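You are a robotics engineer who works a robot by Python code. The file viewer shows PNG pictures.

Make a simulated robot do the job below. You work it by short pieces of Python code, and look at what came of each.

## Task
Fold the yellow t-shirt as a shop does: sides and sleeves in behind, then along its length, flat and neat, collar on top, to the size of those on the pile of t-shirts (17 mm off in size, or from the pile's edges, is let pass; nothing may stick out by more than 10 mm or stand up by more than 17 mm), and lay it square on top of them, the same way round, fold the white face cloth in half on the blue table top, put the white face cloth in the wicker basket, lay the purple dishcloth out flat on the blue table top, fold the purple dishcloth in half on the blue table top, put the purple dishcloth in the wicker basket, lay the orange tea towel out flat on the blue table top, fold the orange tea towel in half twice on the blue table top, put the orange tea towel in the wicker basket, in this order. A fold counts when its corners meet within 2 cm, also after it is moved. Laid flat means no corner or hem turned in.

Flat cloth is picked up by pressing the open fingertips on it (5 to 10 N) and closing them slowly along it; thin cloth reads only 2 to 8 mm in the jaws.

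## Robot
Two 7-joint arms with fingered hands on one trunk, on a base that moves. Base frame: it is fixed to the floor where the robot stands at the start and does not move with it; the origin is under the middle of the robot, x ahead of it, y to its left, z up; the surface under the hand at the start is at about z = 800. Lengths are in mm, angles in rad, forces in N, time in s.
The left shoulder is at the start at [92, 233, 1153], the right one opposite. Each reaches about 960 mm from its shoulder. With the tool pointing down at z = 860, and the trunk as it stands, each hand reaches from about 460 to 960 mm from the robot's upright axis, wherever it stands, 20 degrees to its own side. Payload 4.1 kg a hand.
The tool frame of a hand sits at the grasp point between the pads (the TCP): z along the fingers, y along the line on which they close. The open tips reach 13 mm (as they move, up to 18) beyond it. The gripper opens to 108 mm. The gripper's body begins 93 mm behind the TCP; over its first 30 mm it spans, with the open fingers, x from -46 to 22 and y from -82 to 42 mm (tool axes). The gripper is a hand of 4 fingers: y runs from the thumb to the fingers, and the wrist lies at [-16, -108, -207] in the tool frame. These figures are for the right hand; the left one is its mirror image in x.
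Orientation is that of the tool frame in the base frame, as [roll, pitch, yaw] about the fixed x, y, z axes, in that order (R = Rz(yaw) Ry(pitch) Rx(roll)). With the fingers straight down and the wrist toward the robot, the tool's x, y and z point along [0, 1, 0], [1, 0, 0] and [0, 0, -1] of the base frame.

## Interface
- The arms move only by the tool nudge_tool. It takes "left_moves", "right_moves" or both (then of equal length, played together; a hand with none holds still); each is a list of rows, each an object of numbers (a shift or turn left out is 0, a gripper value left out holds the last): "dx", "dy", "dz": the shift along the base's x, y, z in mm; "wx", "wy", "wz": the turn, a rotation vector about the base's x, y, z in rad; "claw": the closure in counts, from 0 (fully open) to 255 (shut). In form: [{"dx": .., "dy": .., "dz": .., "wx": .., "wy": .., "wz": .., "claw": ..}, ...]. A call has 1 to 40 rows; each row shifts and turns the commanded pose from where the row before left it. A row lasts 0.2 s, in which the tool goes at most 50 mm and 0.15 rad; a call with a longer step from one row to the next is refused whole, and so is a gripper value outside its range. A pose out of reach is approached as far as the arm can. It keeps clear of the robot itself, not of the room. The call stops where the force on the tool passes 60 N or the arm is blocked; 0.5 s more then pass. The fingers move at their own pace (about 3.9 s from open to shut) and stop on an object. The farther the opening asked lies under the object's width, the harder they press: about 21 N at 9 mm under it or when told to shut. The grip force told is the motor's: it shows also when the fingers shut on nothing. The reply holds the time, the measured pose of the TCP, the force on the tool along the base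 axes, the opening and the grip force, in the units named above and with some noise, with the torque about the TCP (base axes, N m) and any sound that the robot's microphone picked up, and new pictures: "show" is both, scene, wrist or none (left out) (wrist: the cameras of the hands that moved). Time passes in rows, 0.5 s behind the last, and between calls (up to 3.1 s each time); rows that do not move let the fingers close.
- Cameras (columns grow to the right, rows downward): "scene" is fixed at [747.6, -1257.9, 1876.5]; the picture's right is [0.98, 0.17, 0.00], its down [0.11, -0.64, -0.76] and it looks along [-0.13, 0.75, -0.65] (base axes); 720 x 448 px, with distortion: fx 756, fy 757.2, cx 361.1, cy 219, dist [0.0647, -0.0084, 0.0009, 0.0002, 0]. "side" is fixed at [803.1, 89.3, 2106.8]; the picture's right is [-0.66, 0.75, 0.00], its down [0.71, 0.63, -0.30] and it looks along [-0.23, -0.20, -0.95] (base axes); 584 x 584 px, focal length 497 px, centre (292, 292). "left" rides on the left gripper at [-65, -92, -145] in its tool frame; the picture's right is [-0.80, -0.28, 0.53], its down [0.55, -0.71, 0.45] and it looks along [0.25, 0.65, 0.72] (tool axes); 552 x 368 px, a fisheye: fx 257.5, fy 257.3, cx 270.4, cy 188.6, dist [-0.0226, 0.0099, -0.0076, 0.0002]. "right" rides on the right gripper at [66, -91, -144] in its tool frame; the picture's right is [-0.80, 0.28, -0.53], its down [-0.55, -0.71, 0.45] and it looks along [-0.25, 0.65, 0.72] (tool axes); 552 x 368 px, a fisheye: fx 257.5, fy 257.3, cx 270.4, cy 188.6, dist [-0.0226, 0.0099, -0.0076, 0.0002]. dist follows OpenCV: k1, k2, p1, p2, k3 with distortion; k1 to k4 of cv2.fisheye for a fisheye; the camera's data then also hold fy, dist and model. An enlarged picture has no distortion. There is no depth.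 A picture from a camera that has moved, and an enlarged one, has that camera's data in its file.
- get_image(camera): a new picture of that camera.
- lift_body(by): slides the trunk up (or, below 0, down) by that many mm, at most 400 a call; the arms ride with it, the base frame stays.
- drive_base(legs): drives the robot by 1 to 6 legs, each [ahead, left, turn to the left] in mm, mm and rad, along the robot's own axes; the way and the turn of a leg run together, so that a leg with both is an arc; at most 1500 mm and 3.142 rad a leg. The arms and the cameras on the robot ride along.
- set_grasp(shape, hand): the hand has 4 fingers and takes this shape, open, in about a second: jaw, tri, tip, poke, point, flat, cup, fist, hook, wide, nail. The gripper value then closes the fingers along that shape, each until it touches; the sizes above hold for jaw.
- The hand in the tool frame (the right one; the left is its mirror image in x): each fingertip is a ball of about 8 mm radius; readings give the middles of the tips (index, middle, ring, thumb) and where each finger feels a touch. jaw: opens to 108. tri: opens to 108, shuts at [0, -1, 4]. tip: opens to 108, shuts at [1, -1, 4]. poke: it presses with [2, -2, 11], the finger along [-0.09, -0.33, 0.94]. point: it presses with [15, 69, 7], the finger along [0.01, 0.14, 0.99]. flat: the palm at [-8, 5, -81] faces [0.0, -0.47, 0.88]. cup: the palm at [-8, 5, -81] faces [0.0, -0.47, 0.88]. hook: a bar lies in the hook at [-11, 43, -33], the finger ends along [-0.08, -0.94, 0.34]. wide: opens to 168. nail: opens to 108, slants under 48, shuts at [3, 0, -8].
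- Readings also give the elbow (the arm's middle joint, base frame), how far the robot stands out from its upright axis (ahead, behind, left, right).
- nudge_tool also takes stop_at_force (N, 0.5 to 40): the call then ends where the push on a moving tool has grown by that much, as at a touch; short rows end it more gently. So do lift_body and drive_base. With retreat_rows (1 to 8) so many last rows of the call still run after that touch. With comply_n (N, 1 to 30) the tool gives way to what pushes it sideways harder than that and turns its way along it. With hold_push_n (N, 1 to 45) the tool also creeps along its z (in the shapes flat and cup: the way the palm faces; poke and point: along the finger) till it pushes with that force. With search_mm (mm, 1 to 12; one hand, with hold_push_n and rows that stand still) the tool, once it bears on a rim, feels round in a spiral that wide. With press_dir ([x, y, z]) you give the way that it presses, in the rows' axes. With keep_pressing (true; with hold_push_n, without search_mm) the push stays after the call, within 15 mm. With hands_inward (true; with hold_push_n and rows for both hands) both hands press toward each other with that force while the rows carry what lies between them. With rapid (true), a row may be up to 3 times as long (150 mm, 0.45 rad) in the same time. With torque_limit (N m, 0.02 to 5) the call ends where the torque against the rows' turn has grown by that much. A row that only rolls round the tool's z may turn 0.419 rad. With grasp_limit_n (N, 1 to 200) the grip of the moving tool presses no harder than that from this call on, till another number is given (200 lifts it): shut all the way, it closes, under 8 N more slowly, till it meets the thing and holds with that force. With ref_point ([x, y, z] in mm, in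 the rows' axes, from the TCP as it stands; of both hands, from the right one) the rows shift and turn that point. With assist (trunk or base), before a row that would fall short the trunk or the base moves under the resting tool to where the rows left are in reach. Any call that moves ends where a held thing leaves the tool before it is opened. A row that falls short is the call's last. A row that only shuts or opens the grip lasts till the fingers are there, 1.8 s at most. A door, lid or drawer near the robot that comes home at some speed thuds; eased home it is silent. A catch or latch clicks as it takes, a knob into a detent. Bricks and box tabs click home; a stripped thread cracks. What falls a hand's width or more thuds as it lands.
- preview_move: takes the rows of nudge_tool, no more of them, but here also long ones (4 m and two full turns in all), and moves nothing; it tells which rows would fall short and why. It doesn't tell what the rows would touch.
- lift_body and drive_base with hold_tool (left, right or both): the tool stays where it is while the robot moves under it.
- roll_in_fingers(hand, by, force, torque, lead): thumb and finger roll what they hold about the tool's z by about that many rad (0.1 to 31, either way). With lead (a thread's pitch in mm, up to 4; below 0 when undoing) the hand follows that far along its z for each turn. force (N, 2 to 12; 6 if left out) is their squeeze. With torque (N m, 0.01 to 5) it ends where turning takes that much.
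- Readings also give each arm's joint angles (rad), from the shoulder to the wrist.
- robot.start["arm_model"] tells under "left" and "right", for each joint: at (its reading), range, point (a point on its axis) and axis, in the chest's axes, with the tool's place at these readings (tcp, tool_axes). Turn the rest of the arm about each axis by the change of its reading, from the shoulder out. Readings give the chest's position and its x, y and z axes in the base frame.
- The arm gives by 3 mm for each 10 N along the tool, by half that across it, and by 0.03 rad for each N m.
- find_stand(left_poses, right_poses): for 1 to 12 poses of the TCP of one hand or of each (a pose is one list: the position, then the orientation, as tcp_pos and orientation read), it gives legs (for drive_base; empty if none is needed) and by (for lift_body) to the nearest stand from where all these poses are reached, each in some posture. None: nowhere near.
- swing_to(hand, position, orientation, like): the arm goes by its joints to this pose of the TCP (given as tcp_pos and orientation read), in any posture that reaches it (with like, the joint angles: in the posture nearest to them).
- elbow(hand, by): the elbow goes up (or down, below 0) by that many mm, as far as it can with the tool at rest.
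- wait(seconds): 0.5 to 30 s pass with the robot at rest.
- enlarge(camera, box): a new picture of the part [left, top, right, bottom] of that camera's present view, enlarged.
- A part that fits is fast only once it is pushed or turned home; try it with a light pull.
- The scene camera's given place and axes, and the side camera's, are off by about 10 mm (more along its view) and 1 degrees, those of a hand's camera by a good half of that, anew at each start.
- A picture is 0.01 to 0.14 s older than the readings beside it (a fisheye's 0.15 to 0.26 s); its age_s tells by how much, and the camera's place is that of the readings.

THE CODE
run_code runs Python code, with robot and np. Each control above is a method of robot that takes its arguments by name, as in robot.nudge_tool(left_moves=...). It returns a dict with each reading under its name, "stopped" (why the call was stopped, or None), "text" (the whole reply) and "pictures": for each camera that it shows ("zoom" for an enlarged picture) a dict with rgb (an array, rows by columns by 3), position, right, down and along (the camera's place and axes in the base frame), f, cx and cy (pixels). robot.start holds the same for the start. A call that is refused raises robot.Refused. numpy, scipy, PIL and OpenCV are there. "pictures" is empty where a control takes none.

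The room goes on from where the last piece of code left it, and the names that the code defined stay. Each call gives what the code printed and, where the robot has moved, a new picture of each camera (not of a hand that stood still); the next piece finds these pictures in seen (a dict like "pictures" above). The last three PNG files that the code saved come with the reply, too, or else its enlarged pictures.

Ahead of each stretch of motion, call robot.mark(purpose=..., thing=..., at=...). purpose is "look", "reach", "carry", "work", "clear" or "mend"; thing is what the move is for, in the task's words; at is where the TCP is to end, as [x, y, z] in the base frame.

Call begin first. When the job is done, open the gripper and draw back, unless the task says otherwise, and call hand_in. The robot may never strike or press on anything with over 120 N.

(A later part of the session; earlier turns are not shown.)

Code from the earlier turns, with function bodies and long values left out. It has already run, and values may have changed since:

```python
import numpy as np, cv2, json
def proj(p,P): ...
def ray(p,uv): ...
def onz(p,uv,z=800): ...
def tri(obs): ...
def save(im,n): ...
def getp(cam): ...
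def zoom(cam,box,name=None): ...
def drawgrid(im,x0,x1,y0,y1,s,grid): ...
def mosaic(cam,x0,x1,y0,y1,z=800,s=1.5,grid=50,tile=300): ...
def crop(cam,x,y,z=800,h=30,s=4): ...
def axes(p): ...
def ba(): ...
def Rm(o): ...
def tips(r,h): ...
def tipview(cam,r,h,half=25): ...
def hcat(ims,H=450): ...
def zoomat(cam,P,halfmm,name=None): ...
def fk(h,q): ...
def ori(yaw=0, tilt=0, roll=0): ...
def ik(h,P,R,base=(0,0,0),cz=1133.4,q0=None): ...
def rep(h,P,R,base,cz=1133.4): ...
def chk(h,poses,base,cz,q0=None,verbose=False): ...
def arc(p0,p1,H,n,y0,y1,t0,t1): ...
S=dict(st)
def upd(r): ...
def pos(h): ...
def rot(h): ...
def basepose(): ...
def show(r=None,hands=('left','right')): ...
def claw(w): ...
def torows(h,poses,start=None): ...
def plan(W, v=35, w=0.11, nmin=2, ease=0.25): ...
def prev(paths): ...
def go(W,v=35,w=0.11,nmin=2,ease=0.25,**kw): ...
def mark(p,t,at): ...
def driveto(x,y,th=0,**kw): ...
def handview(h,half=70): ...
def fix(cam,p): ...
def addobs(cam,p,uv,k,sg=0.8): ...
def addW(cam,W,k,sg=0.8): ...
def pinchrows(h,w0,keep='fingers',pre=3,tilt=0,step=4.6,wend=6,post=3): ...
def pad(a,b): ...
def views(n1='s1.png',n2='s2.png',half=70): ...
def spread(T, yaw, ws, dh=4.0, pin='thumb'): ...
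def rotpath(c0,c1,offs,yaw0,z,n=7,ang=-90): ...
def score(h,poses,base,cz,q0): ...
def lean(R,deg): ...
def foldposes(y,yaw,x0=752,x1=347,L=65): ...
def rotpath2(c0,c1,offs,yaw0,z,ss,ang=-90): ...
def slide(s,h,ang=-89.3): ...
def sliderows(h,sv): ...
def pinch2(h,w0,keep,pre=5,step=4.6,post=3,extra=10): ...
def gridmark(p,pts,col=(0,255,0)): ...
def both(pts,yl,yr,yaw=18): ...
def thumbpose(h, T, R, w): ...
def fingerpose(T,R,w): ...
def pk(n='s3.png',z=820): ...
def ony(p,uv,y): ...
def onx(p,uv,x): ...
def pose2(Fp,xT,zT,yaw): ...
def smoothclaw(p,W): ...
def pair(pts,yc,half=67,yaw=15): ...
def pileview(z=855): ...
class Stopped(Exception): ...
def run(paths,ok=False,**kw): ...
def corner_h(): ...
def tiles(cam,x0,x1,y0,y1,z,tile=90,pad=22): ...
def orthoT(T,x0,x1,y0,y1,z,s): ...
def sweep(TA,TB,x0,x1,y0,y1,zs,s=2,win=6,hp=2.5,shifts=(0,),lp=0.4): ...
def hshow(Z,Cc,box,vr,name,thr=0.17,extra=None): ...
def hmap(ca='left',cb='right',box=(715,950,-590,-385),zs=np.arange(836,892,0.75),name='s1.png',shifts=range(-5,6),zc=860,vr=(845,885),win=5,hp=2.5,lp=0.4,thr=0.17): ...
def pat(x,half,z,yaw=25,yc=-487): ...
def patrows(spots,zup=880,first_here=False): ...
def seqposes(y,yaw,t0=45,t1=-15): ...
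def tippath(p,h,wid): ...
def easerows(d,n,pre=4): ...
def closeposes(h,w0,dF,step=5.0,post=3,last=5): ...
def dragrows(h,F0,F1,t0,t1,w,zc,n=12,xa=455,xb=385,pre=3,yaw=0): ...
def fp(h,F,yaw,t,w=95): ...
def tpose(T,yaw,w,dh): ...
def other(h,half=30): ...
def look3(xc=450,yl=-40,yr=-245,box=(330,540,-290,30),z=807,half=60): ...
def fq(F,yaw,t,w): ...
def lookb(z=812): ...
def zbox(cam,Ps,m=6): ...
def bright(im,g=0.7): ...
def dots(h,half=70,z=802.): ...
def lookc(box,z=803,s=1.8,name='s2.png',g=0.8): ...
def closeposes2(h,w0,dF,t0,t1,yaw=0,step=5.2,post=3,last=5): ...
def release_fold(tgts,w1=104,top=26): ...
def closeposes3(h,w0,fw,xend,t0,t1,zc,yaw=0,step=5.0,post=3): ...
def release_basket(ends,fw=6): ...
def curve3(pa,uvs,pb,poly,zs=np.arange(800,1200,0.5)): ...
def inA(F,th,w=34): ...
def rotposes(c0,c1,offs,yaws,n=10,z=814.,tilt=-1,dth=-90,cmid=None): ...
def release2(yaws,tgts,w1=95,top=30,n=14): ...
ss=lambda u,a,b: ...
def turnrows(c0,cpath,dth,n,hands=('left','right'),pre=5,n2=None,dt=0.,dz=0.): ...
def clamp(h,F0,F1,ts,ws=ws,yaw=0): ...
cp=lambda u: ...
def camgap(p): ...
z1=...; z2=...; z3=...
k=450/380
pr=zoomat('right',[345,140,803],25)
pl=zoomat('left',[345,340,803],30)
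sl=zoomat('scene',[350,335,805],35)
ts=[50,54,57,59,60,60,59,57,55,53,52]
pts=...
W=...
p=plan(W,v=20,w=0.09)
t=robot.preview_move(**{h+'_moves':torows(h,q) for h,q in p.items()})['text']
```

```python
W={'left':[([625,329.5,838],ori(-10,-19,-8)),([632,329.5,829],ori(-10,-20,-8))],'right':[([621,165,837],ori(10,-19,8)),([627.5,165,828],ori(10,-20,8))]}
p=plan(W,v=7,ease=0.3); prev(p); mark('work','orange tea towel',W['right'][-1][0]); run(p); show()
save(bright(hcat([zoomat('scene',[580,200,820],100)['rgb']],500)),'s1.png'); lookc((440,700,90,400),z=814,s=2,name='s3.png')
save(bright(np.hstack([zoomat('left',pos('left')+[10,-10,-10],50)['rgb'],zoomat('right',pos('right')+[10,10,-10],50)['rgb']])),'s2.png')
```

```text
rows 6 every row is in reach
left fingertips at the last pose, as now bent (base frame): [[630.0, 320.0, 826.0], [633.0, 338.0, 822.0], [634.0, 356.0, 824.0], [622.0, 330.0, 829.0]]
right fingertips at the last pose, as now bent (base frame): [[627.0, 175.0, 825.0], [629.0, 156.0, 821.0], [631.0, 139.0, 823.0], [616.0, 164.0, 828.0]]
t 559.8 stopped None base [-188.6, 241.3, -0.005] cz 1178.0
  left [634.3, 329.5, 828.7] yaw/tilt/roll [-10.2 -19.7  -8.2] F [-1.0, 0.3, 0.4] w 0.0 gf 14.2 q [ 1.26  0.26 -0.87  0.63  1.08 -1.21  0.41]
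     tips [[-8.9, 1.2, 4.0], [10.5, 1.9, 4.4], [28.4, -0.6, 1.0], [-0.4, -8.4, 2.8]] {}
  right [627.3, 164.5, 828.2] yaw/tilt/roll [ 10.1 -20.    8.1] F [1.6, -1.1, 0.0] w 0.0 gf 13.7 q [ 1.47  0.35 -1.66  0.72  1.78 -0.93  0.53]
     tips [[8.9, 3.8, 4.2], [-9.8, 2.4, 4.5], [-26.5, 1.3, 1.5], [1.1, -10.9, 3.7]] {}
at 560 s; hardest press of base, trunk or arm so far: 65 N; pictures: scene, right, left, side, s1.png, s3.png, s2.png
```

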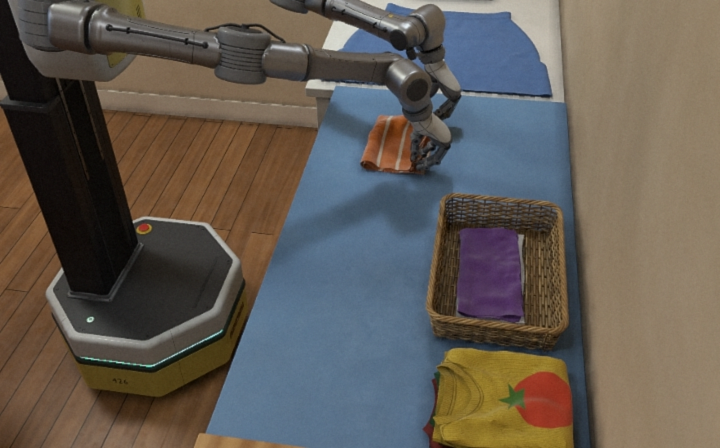

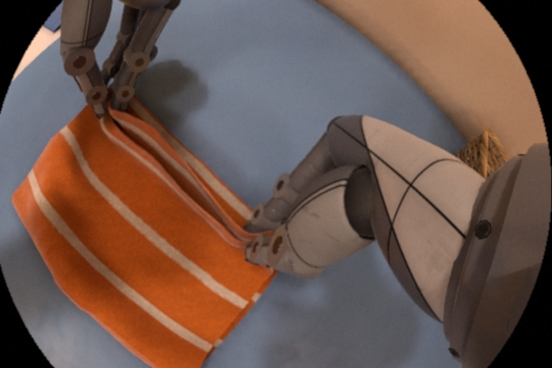

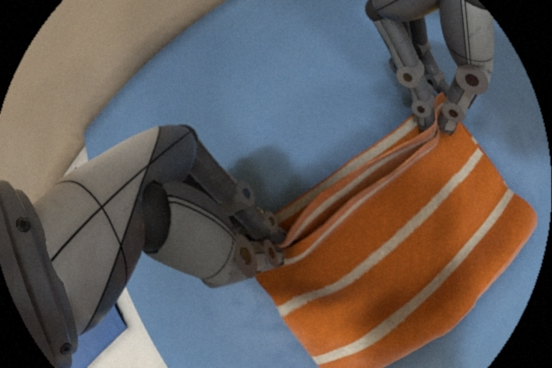

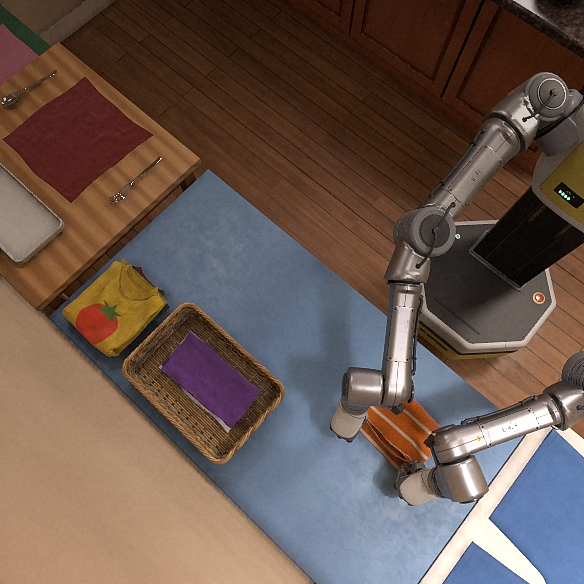

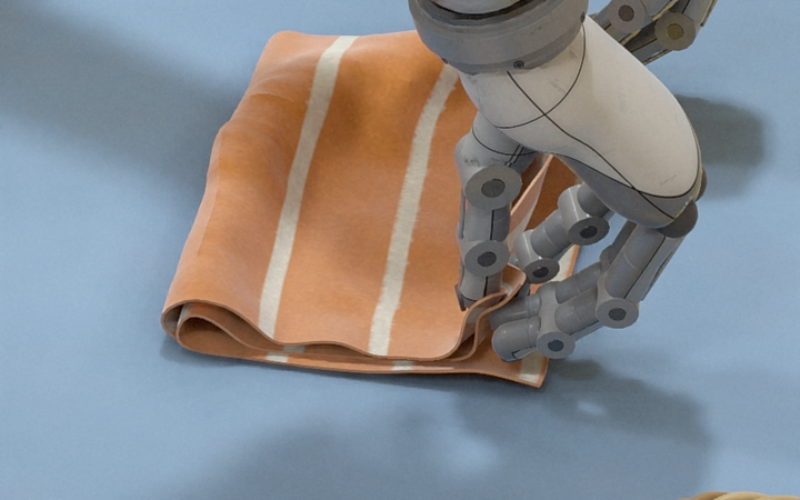

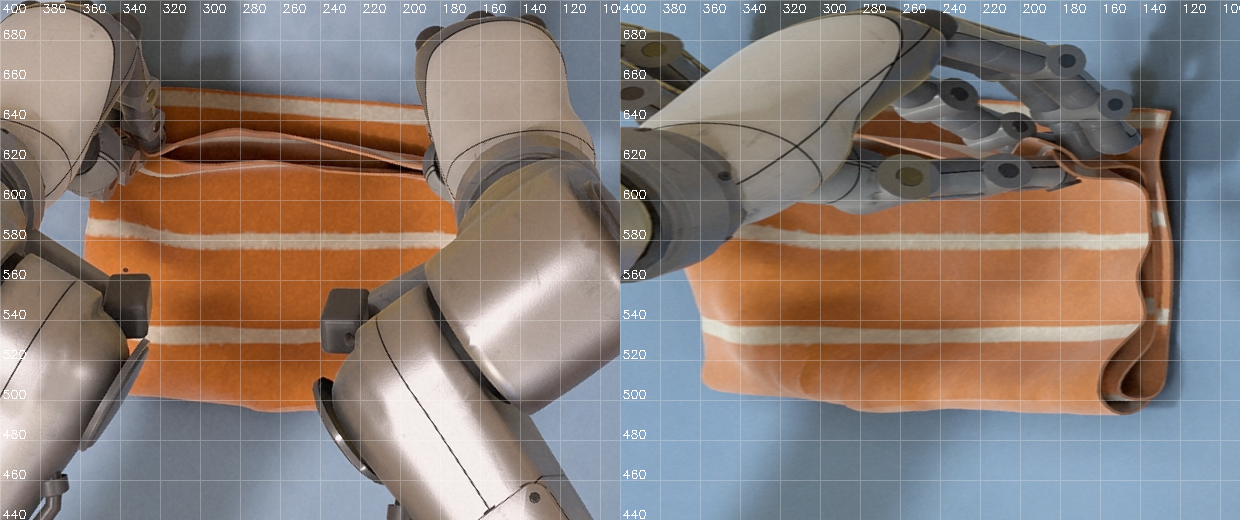

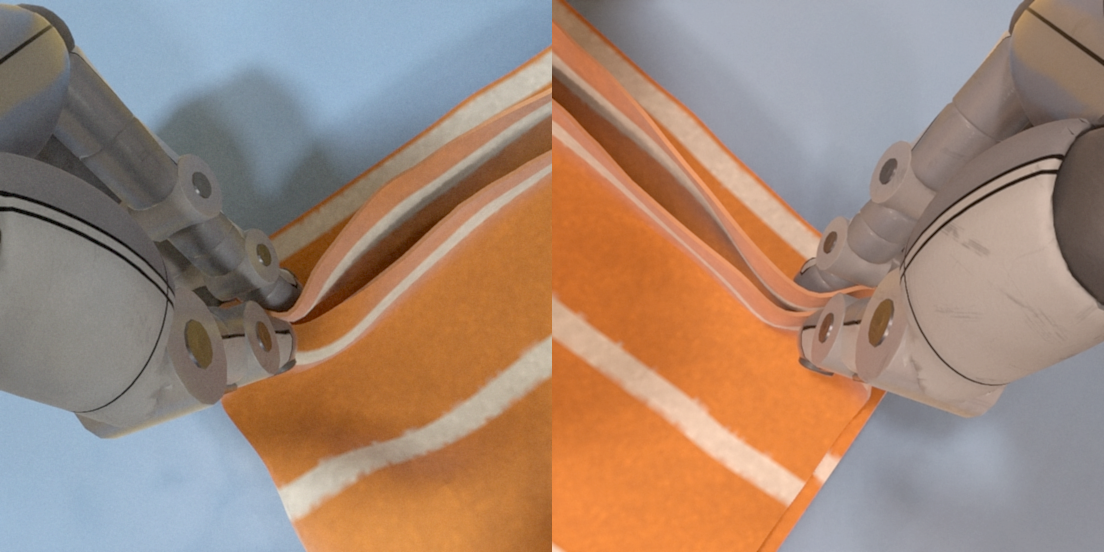

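```python
p={}
for h,sg,dx0 in (('left',-1,2.),('right',1,1.)):
    T=pos(h)+rot(h)@[0,-9,3]; T[2]=828.5; out=[]
    seq=[(8,.9,dx0,1),(14,.75,dx0+1,1.5),(20,.6,dx0+3,1.5),(26,.45,dx0+7,1.5),(32,.3,dx0+13,1),(36,.2,dx0+18,1.5),(40,.1,dx0+20,5),(44,0,dx0+18,18),(50,0,dx0+8,36)]
    for w,f,dx,dz in seq:
        P,R,c=thumbpose(h,T+[dx,0,dz],ori(sg*10,-20*f,sg*8*f),max(w,1)); out.append((P,R,claw(w)))
    P=out[-1][0]; E=fp(h,[530,329 if h=='left' else 167,872],sg*12,-3,70)
    for a,z in ((0.1,14),(0.3,20),(0.55,20),(0.78,15),(0.93,8),(1,None)):
        Q=P+(E[0]-P)*a; Q[2]=max(P[2]+z,E[0][2]) if z else E[0][2]; out.append((Q,ori(sg*(10+2*a),-3*a),claw(70)))
    p[h]=out
prev(p); print(camgap(p)); mark('clear','orange tea towel',p['right'][-1][0]); run(p); show()
lookc((440,700,90,400),z=812,s=2,name='s3.png')
z1=zoomat('scene',[640,150,810],35); z2=zoomat('side',[640,150,810],45); z3=zoomat('scene',[645,345,815],40); z4=zoomat('side',[645,345,815],45)
save(bright(hcat([z1['rgb'],z2['rgb']])),'s1.png'); save(bright(hcat([z3['rgb'],z4['rgb']])),'s2.png')
```

```text
rows 15 every row is in reach
left fingertips at the last pose, as now bent (base frame): [[484.0, 329.0, 874.0], [489.0, 347.0, 873.0], [491.0, 364.0, 877.0], [476.0, 338.0, 876.0]]
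right fingertips at the last pose, as now bent (base frame): [[489.0, 168.0, 874.0], [492.0, 149.0, 873.0], [495.0, 132.0, 877.0], [477.0, 157.0, 875.0]]
[86. 82. 78. 73. 69. 66. 63. 60. 59. 62. 67. 74. 80. 85. 86.]
t 564.0 stopped None base [-188.7, 241.3, -0.005] cz 1179.1
  left [485.7, 338.2, 878.4] yaw/tilt/roll [-11.6  -2.9   0.1] F [-0.1, 0.0, 0.6] w 70.0 gf 0.1 q [ 0.88  0.64 -0.91  1.88  0.61 -1.45  0.98]
     tips [[-9.3, 42.1, 5.2], [8.9, 42.0, 5.0], [27.7, 42.9, 1.0], [4.2, -42.5, 2.9]] {}
  right [488.5, 158.4, 878.3] yaw/tilt/roll [11.9 -3.2  0. ] F [1.4, -2.2, -1.0] w 68.7 gf 0.1 q [ 1.64  0.81 -1.96  1.89  0.8  -0.81  1.66]
     tips [[9.5, 42.0, 3.6], [-10.0, 41.8, 4.3], [-26.8, 42.6, 0.6], [-5.0, -43.6, 3.4]] {}
at 564 s; hardest press of base, trunk or arm so far: 65 N; pictures: scene, right, left, side, s3.png, s1.png, s2.png
```

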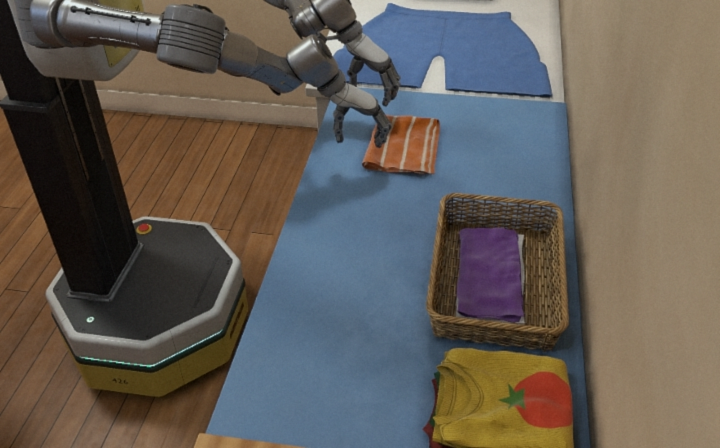

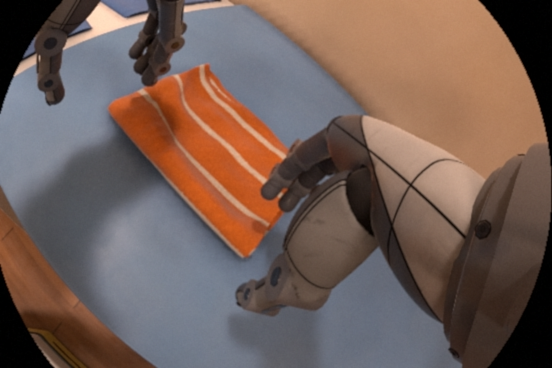

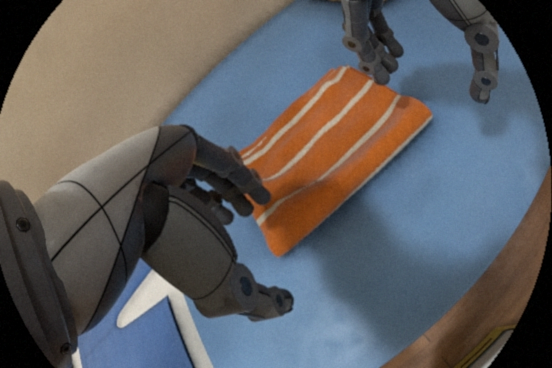

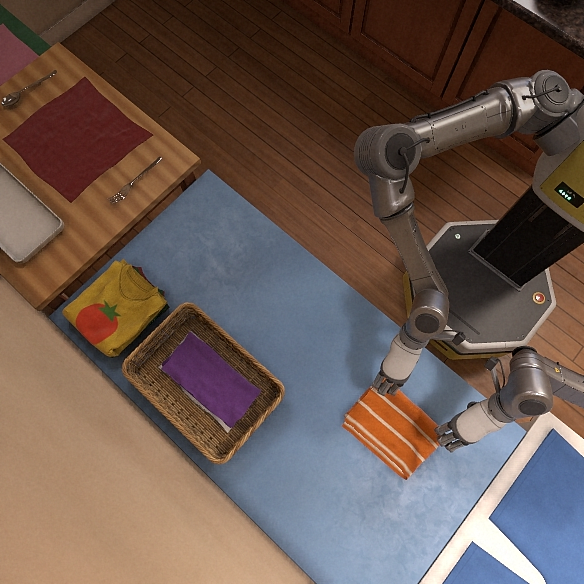

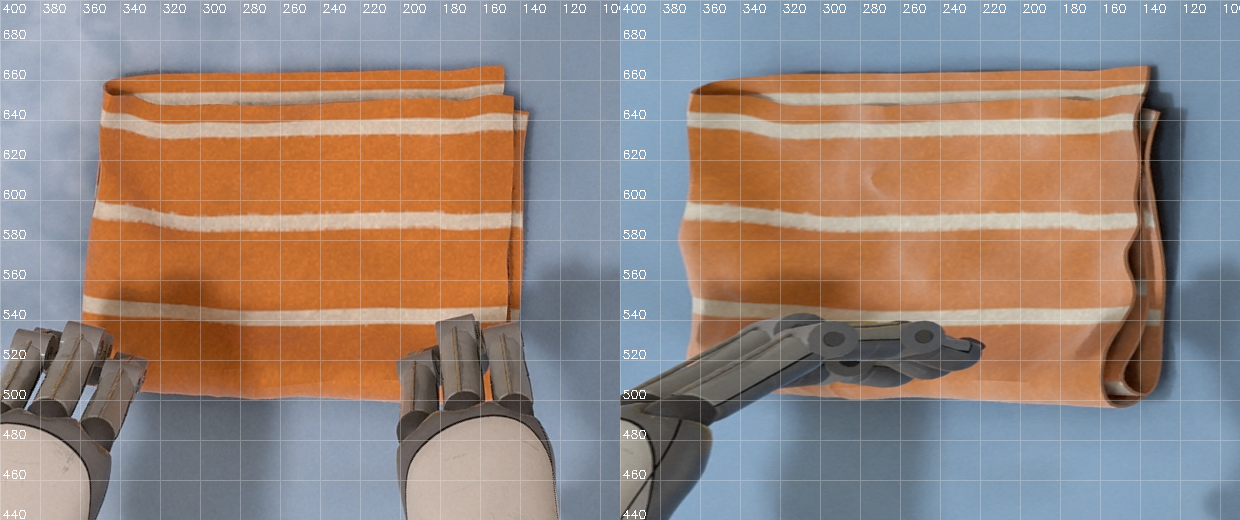

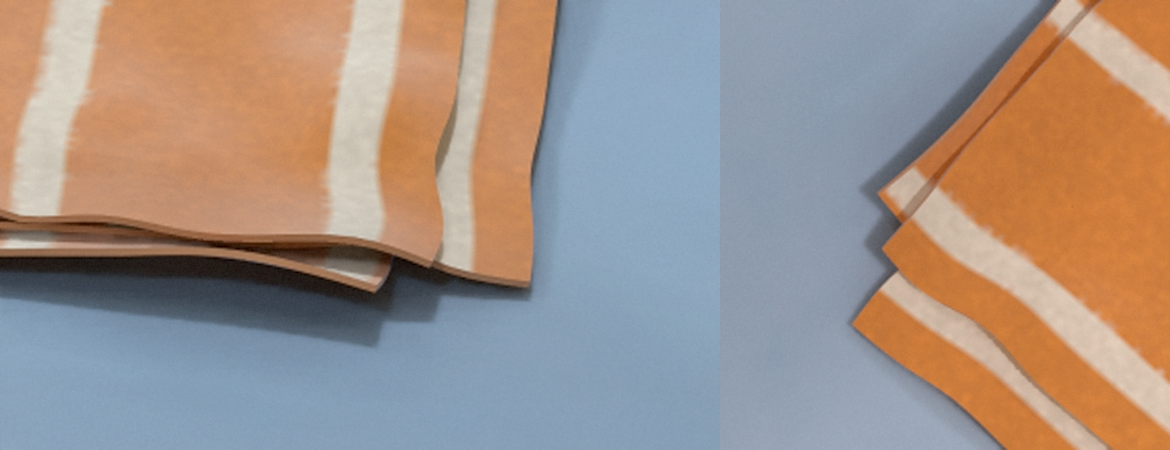

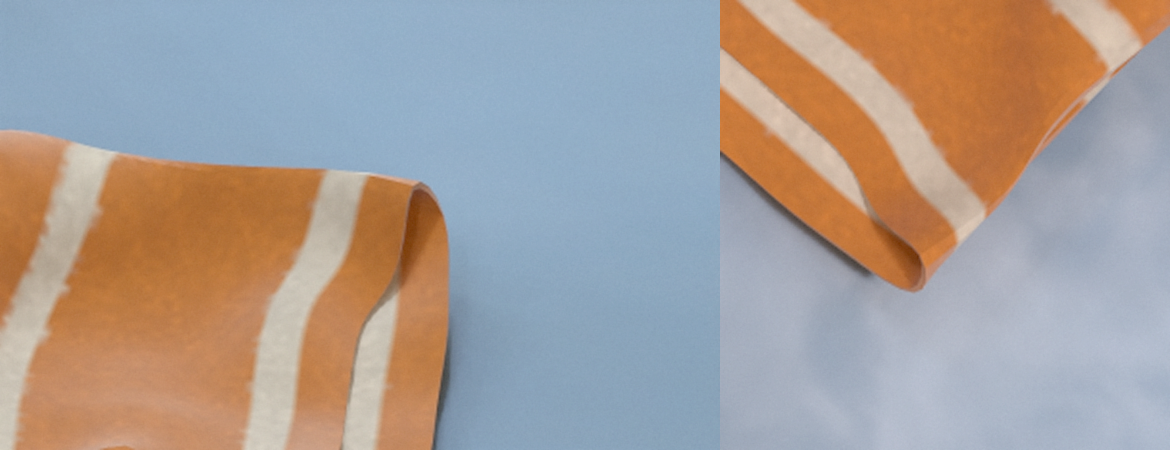

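```python
k=584/450
for n,a,b_ in (('T1',(376,292),(878,194)),('B2',(432,265),(883,249)),('T2',(528,286),(852,324))): print(n,tri([(z1,a),(z2,((b_[0]-720)*k,b_[1]*k))]))
print('left top end',tri([(z3,(416,186)),(z4,((922-720)*k,262*k))]))
zc=zoomat('scene',[545,145,812],45); im=bright(zc['rgb']).copy()
for x in range(490,601,10):
    for z in (800,810,820,830):
        cv2.circle(im,tuple(int(round(a)) for a in proj(zc,[x,143,z])),1,(0,255,0) if x%50 else (0,0,255),-1)
save(im,'s1.png')
save(bright(np.hstack([zoomat('left',[530,320,815],50)['rgb'],zoomat('right',[530,180,815],50)['rgb']])),'s2.png')
Z,Cc=hmap('left','right',box=(480,680,130,370),zs=np.arange(798,836,0.75),name='s3.png',zc=815,vr=(802,832))
print(np.round(np.where(Cc>0.15,Z,np.nan)[::20,::40]))
```

```text
T1 (array([643.79189543, 136.39645419, 807.20197493]), [np.float64(0.2206476987742366), np.float64(0.22064769877432747)])
B2 (array([651.56525009, 144.19483661, 807.45678231]), [np.float64(0.25799191577548447), np.float64(0.2579919157753585)])
T2 (array([666.34731862, 149.34000158, 801.19983737]), [np.float64(0.08638995413740645), np.float64(0.08638995413739081)])
left top end (array([654.69293917, 343.51066651, 824.91408018]), [np.float64(0.03239744763076134), np.float64(0.03239744763083621)])
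shift scores [0.257 0.343 0.432 0.501 0.529 0.505 0.445 0.369 0.298 0.24  0.201]
[[828. 802. 816. 798. 798. 798. 798. 798. 833. 798.  nan  nan]
 [ nan 807. 803. 800. 798. 801. 802. 802. 802. 800.  nan  nan]
 [798. 812. 803. 800. 802. 808. 809. 810. 808. 807.  nan  nan]
 [798. 801. 805. 806. 798. 798. 798. 798. 798. 800.  nan  nan]
 [801.  nan 809. 806. 803. 804. 803. 803. 806. 807. 798.  nan]
 [814.  nan 814. 812. 812. 813. 812. 814. 816. 816. 835. 820.]
 [798. 802.  nan 802. 818. 823. 823. 824. 825. 824.  nan  nan]
 [814. 817. 824. 802. 802. 830. 832. 832. 835. 832.  nan 834.]
 [834. 820. 806. 798. 798. 836. 798. 798. 798. 798.  nan  nan]
 [800. 822. 807. 806. 802. 802. 804. 804. 802. 804.  nan  nan]
 [822. 825. 824. 812. 814. 814. 817. 816. 815. 817. 799.  nan]
 [824. 798. 798. 811. 803. 827. 805. 803. 826. 829. 803. 823.]
 [811. 811. 808. 806. 804. 836. 805. 803. 836. 836. 804. 818.]
 [812. 814. 818. 814. 804. 801. 798. 802. 798. 798. 798. 802.]
 [811. 814. 828. 822. 814. 812. 808. 807. 808. 809. 812. 813.]
 [811. 816. 821. 824. 799. 821. 822. 824. 822. 823. 818. 816.]
 [811. 816. 820. 824. 825. 826. 824. 836. 836. 836. 820. 820.]
 [808. 798. 798. 798. 798. 798. 798. 798. 820. 820. 820. 820.]
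 [798. 808. 815. 816. 815. 814. 810. 809. 808. 805. 803. 800.]
 [802. 798. 798. 831. 798. 798. 798. 826. 824. 823. 821. 812.]]
at 564 s; hardest press of base, trunk or arm so far: 65 N; pictures: s1.png, s2.png, s3.png
```

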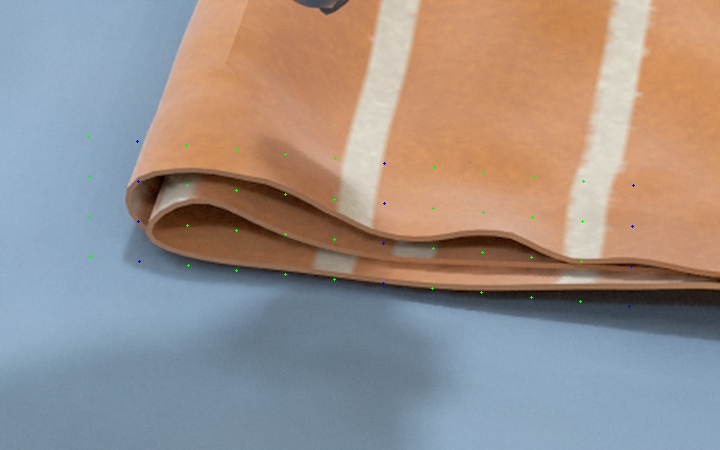

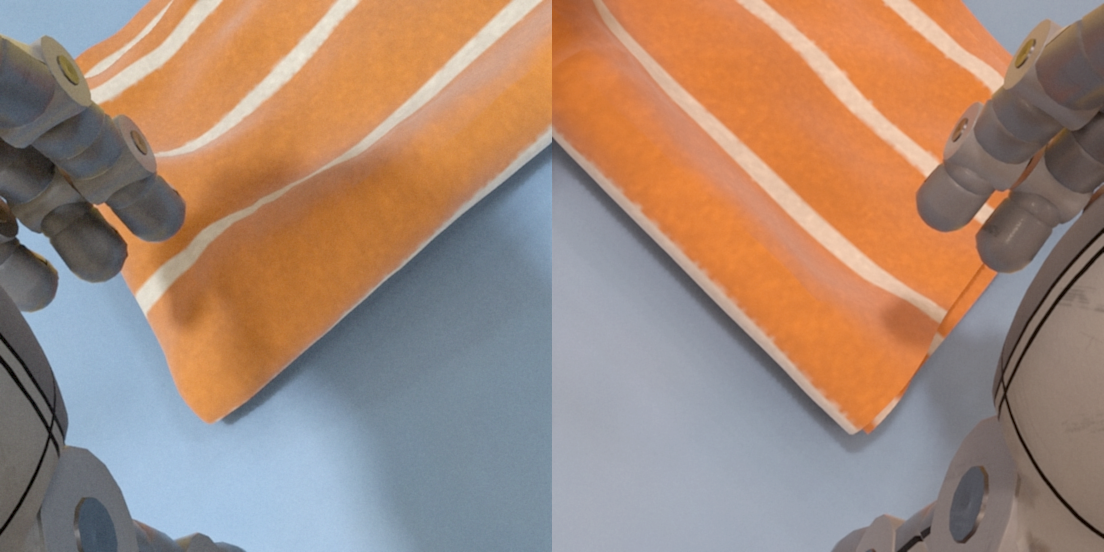

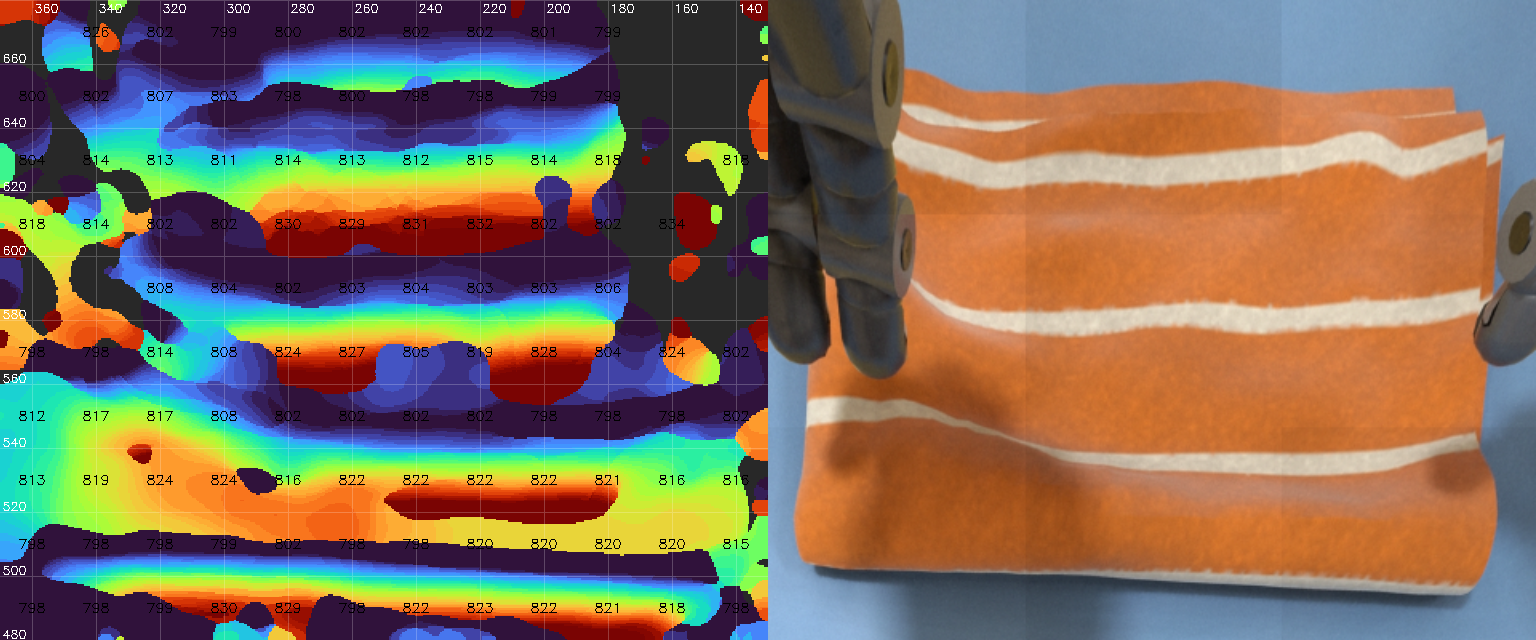

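```python
W={'left':[fp('left',[526,318,845],-15,-4,70),fp('left',[526,316,820],-15,-4,70)],'right':[fp('right',[519,169,845],12,-4,70),fp('right',[519,169,817.5],12,-4,70)]}
p=plan(W,v=12,ease=0.3)
for h,d in (('left',[-5,0,0]),('right',[-9,0,0])):
    P,R=W[h][-1]; p[h]+=[(P,R)]+[(P+np.array(d)*a,R) for a in (0.15,0.5,0.85,1)]
prev(p); print(camgap(p)); mark('mend','orange tea towel',p['right'][-1][0]); run(p); show(); print(np.round(tips(S,'left')),np.round(tips(S,'right')))
z1=zoomat('scene',[640,150,810],35); z2=zoomat('side',[640,150,810],45)
save(bright(hcat([z1['rgb'],z2['rgb']])),'s1.png'); save(bright(zoomat('scene',[545,145,812],45)['rgb']),'s2.png'); lookc((440,700,90,400),z=809,s=2,name='s3.png')
```

```text
rows 12 every row is in reach
left fingertips at the last pose, as now bent (base frame): [[517.0, 307.0, 819.0], [522.0, 324.0, 820.0], [528.0, 342.0, 823.0], [440.0, 341.0, 827.0]]
right fingertips at the last pose, as now bent (base frame): [[507.0, 178.0, 818.0], [511.0, 159.0, 818.0], [515.0, 143.0, 821.0], [427.0, 146.0, 824.0]]
[84. 82. 80. 79. 78. 78. 78. 78. 78. 78. 78. 78.]
t 566.7 stopped None base [-188.6, 241.3, -0.005] cz 1179.7
  left [479.7, 327.0, 827.3] yaw/tilt/roll [-15.2  -4.2   0.1] F [0.4, 1.0, 0.2] w 70.0 gf 0.1 q [ 0.83  0.6  -0.96  1.81  0.57 -1.36  0.92]
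     tips [[-9.3, 42.1, 5.2], [8.9, 42.0, 5.0], [27.7, 42.9, 1.0], [4.2, -42.5, 2.9]] {}
  right [468.4, 159.8, 825.1] yaw/tilt/roll [11.9 -3.6 -0. ] F [1.0, -1.3, -0.6] w 68.7 gf 0.1 q [ 1.52  0.77 -1.97  1.88  0.66 -0.83  1.74]
     tips [[8.7, 42.9, 4.1], [-10.0, 41.8, 4.3], [-26.8, 42.6, 0.6], [-5.0, -43.6, 3.4]] {}
[[517. 307. 819.]
 [522. 325. 819.]
 [528. 343. 823.]
 [440. 342. 828.]] [[508. 177. 818.]
 [511. 159. 818.]
 [515. 142. 822.]
 [427. 146. 824.]]
at 567 s; hardest press of base, trunk or arm so far: 65 N; pictures: scene, right, left, side, s1.png, s2.png, s3.png
```

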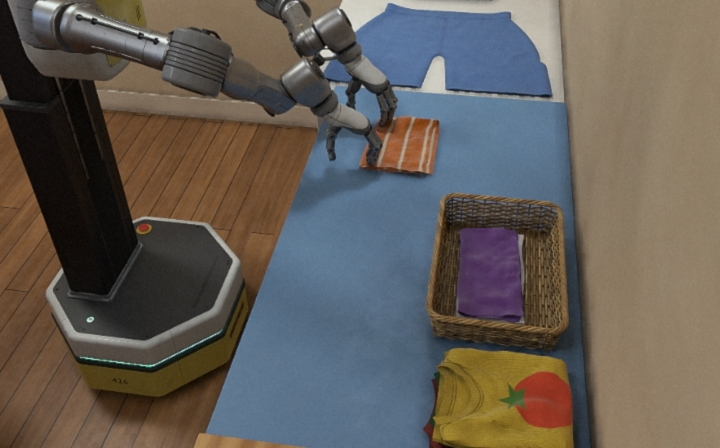

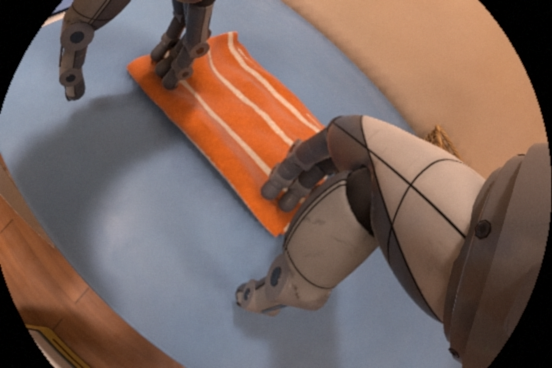

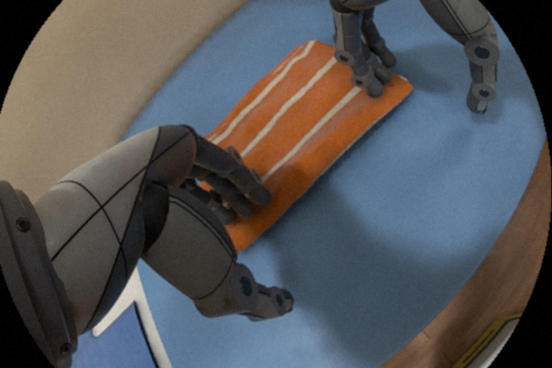

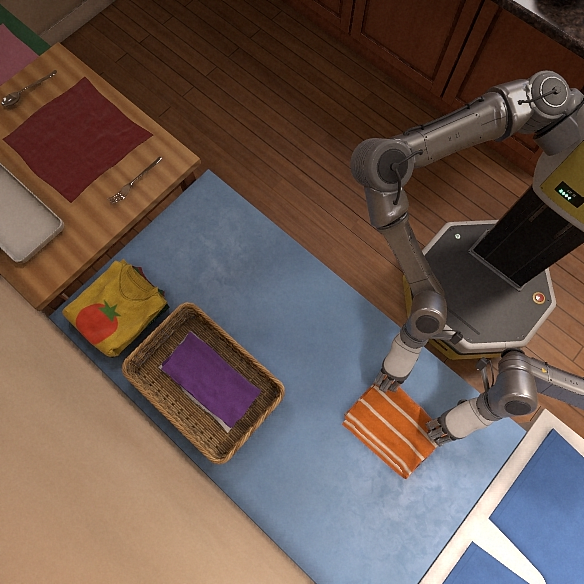

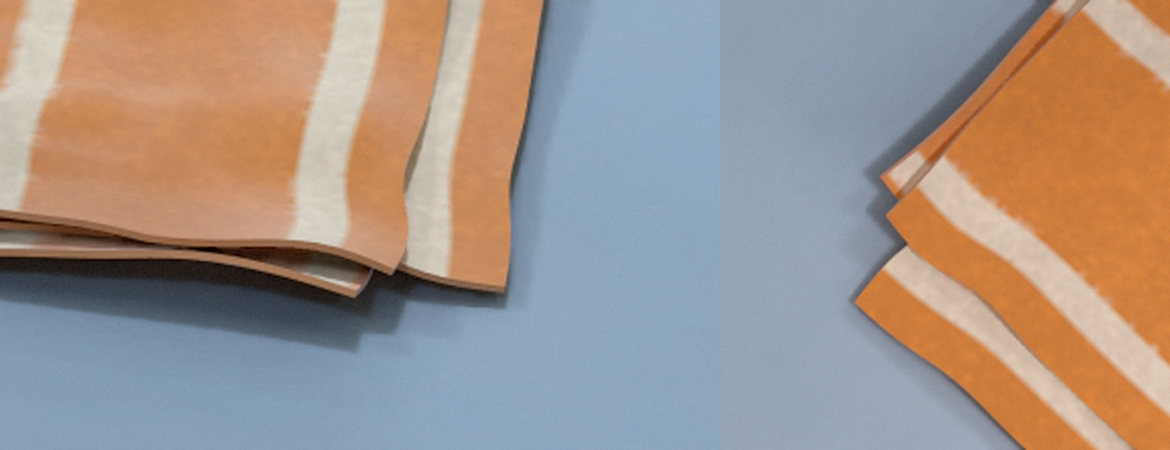

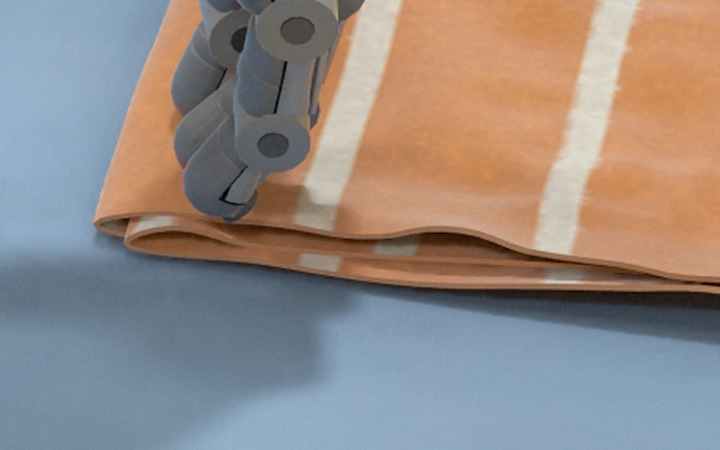

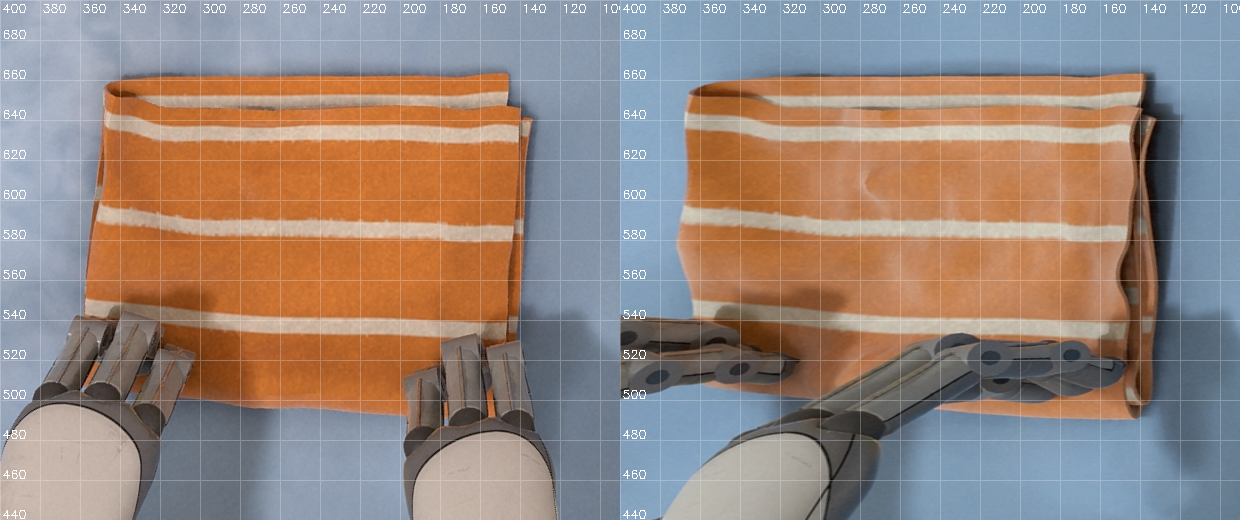

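```python
go({'left':[(pos('left')+[0,0,12],rot('left')),(pos('left')+[0,12,38],rot('left'))],'right':[(pos('right')+[0,0,10],rot('right')),(pos('right')+[14,8,24],rot('right'))]},v=12); show()
def corners(P=[645,148,808]):
    global z1,z2
    z1=zoomat('scene',P,35); z2=zoomat('side',P,45); save(bright(hcat([z1['rgb'],z2['rgb']])),'s1.png')
corners(); zc=zoomat('scene',[545,145,812],45); im=bright(zc['rgb']).copy()
for x in range(490,601,10):
    for z in (800,810,820,830): cv2.circle(im,tuple(int(round(a)) for a in proj(zc,[x,143,z])),1,(0,255,0) if x%50 else (0,0,255),-1)
save(im,'s2.png'); save(bright(mosaic('side',480,680,120,220,z=807,s=5,grid=10)),'s3.png')
```

```text
t 568.4 stopped None base [-188.6, 241.2, -0.005] cz 1179.7
  left [479.7, 338.7, 864.9] yaw/tilt/roll [-15.2  -4.2   0. ] F [0.3, 0.3, 0.0] w 70.0 gf 0.1 q [ 0.86  0.64 -0.91  1.87  0.64 -1.42  0.92]
     tips [[-9.3, 42.1, 5.2], [8.9, 42.0, 5.0], [27.7, 42.9, 1.0], [4.2, -42.5, 2.9]] {}
  right [482.1, 167.9, 848.6] yaw/tilt/roll [12.  -4.1  0. ] F [0.2, -1.4, -0.3] w 68.7 gf 0.1 q [ 1.58  0.76 -1.96  1.86  0.76 -0.82  1.68]
     tips [[8.7, 42.9, 4.1], [-10.0, 41.8, 4.3], [-26.8, 42.6, 0.6], [-5.0, -43.6, 3.4]] {}
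at 568 s; hardest press of base, trunk or arm so far: 65 N; pictures: scene, right, left, side, s1.png, s2.png, s3.png
```

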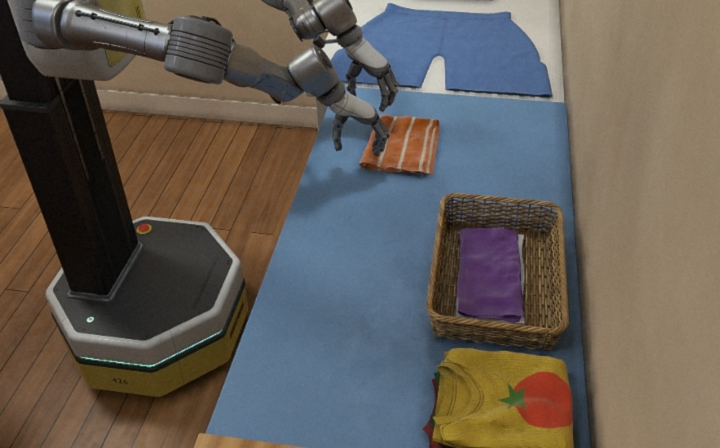

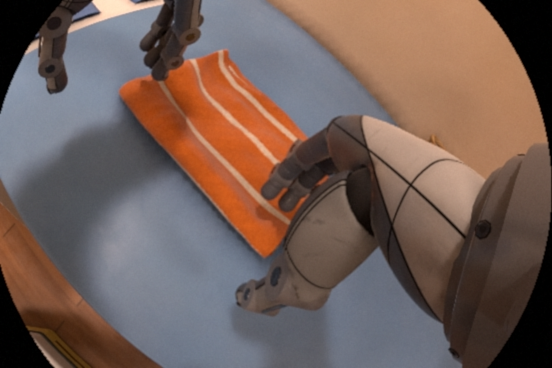

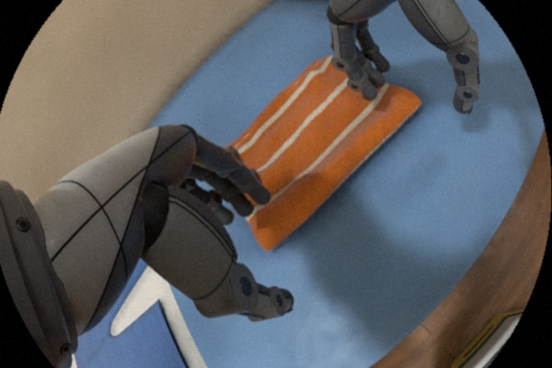

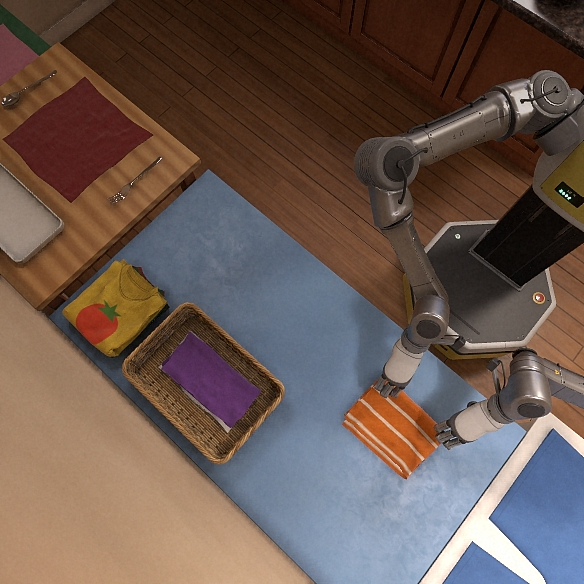

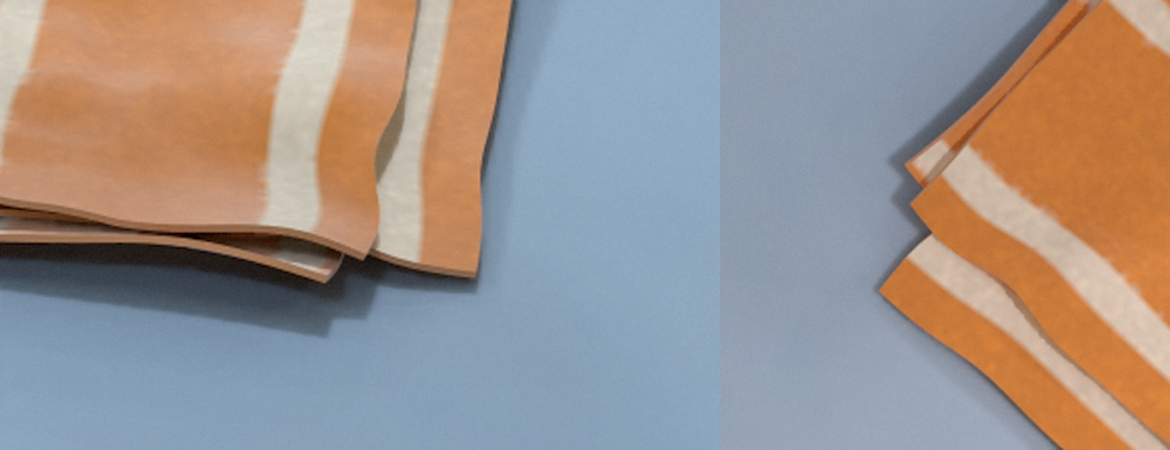

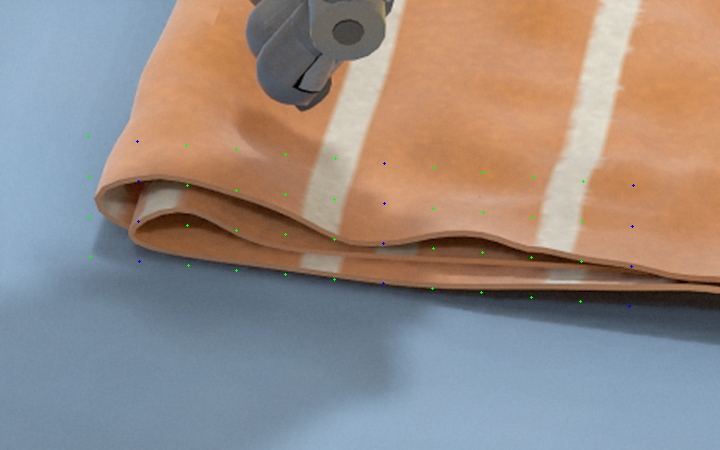

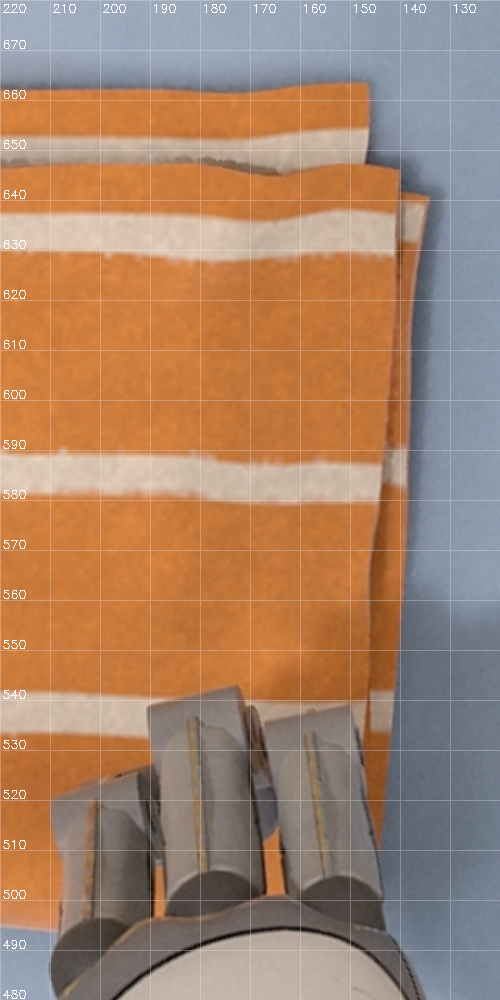

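```python
a=fp('right',[674,162,835],0,-12,69); b=fp('right',[674,162,810],0,-12,69)
p=plan({'right':[(np.array([560,165,862.]),ori(6,-8)),a,b]},v=22,ease=0.3); prev(p)
mark('mend','orange tea towel',b[0]+[-21,0,0]); run(p); print(np.round(tips(S,'right'),1))
upd(robot.nudge_tool(right_moves=easerows([-13,0,0],6,3),hold_push_n=2.5,press_dir=[0,0,-1])); show(hands=('right',)); print(np.round(tips(S,'right'),1))
corners(); save(bright(zoomat('scene',[570,145,812],65)['rgb']),'s2.png'); save(bright(zoomat('right',[650,165,808],35)['rgb']),'s3.png')
```

```text
rows 12 every row is in reach
right fingertips at the last pose, as now bent (base frame): [[674.0, 171.0, 810.0], [673.0, 152.0, 810.0], [675.0, 135.0, 813.0], [590.0, 157.0, 828.0]]
[[674.3 170.5 809.6]
 [673.2 151.8 809.6]
 [674.8 135.  813. ]
 [589.9 156.4 828.2]]
t 574.1 stopped None base [-188.6, 241.3, -0.005] cz 1177.0
  right [620.2, 162.3, 821.2] yaw/tilt/roll [  0.2 -11.8   0.1] F [0.4, -1.9, 1.5] w 68.7 gf 0.2 q [ 1.55  0.44 -1.92  1.1   1.45 -0.77  1.15]
     tips [[7.9, 40.7, 3.4], [-10.2, 43.1, 4.0], [-26.8, 42.6, 0.6], [-5.0, -43.6, 3.4]] {'right_touch': [None, [-13.4, 42.0, 12.8], None, None]}
[[659.3 170.3 809.6]
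 [661.6 152.3 808.5]
 [661.9 135.7 811.9]
 [576.8 157.1 826.8]]
at 574 s; hardest press of base, trunk or arm so far: 65 N; pictures: scene, right, side, s1.png, s2.png, s3.png
```

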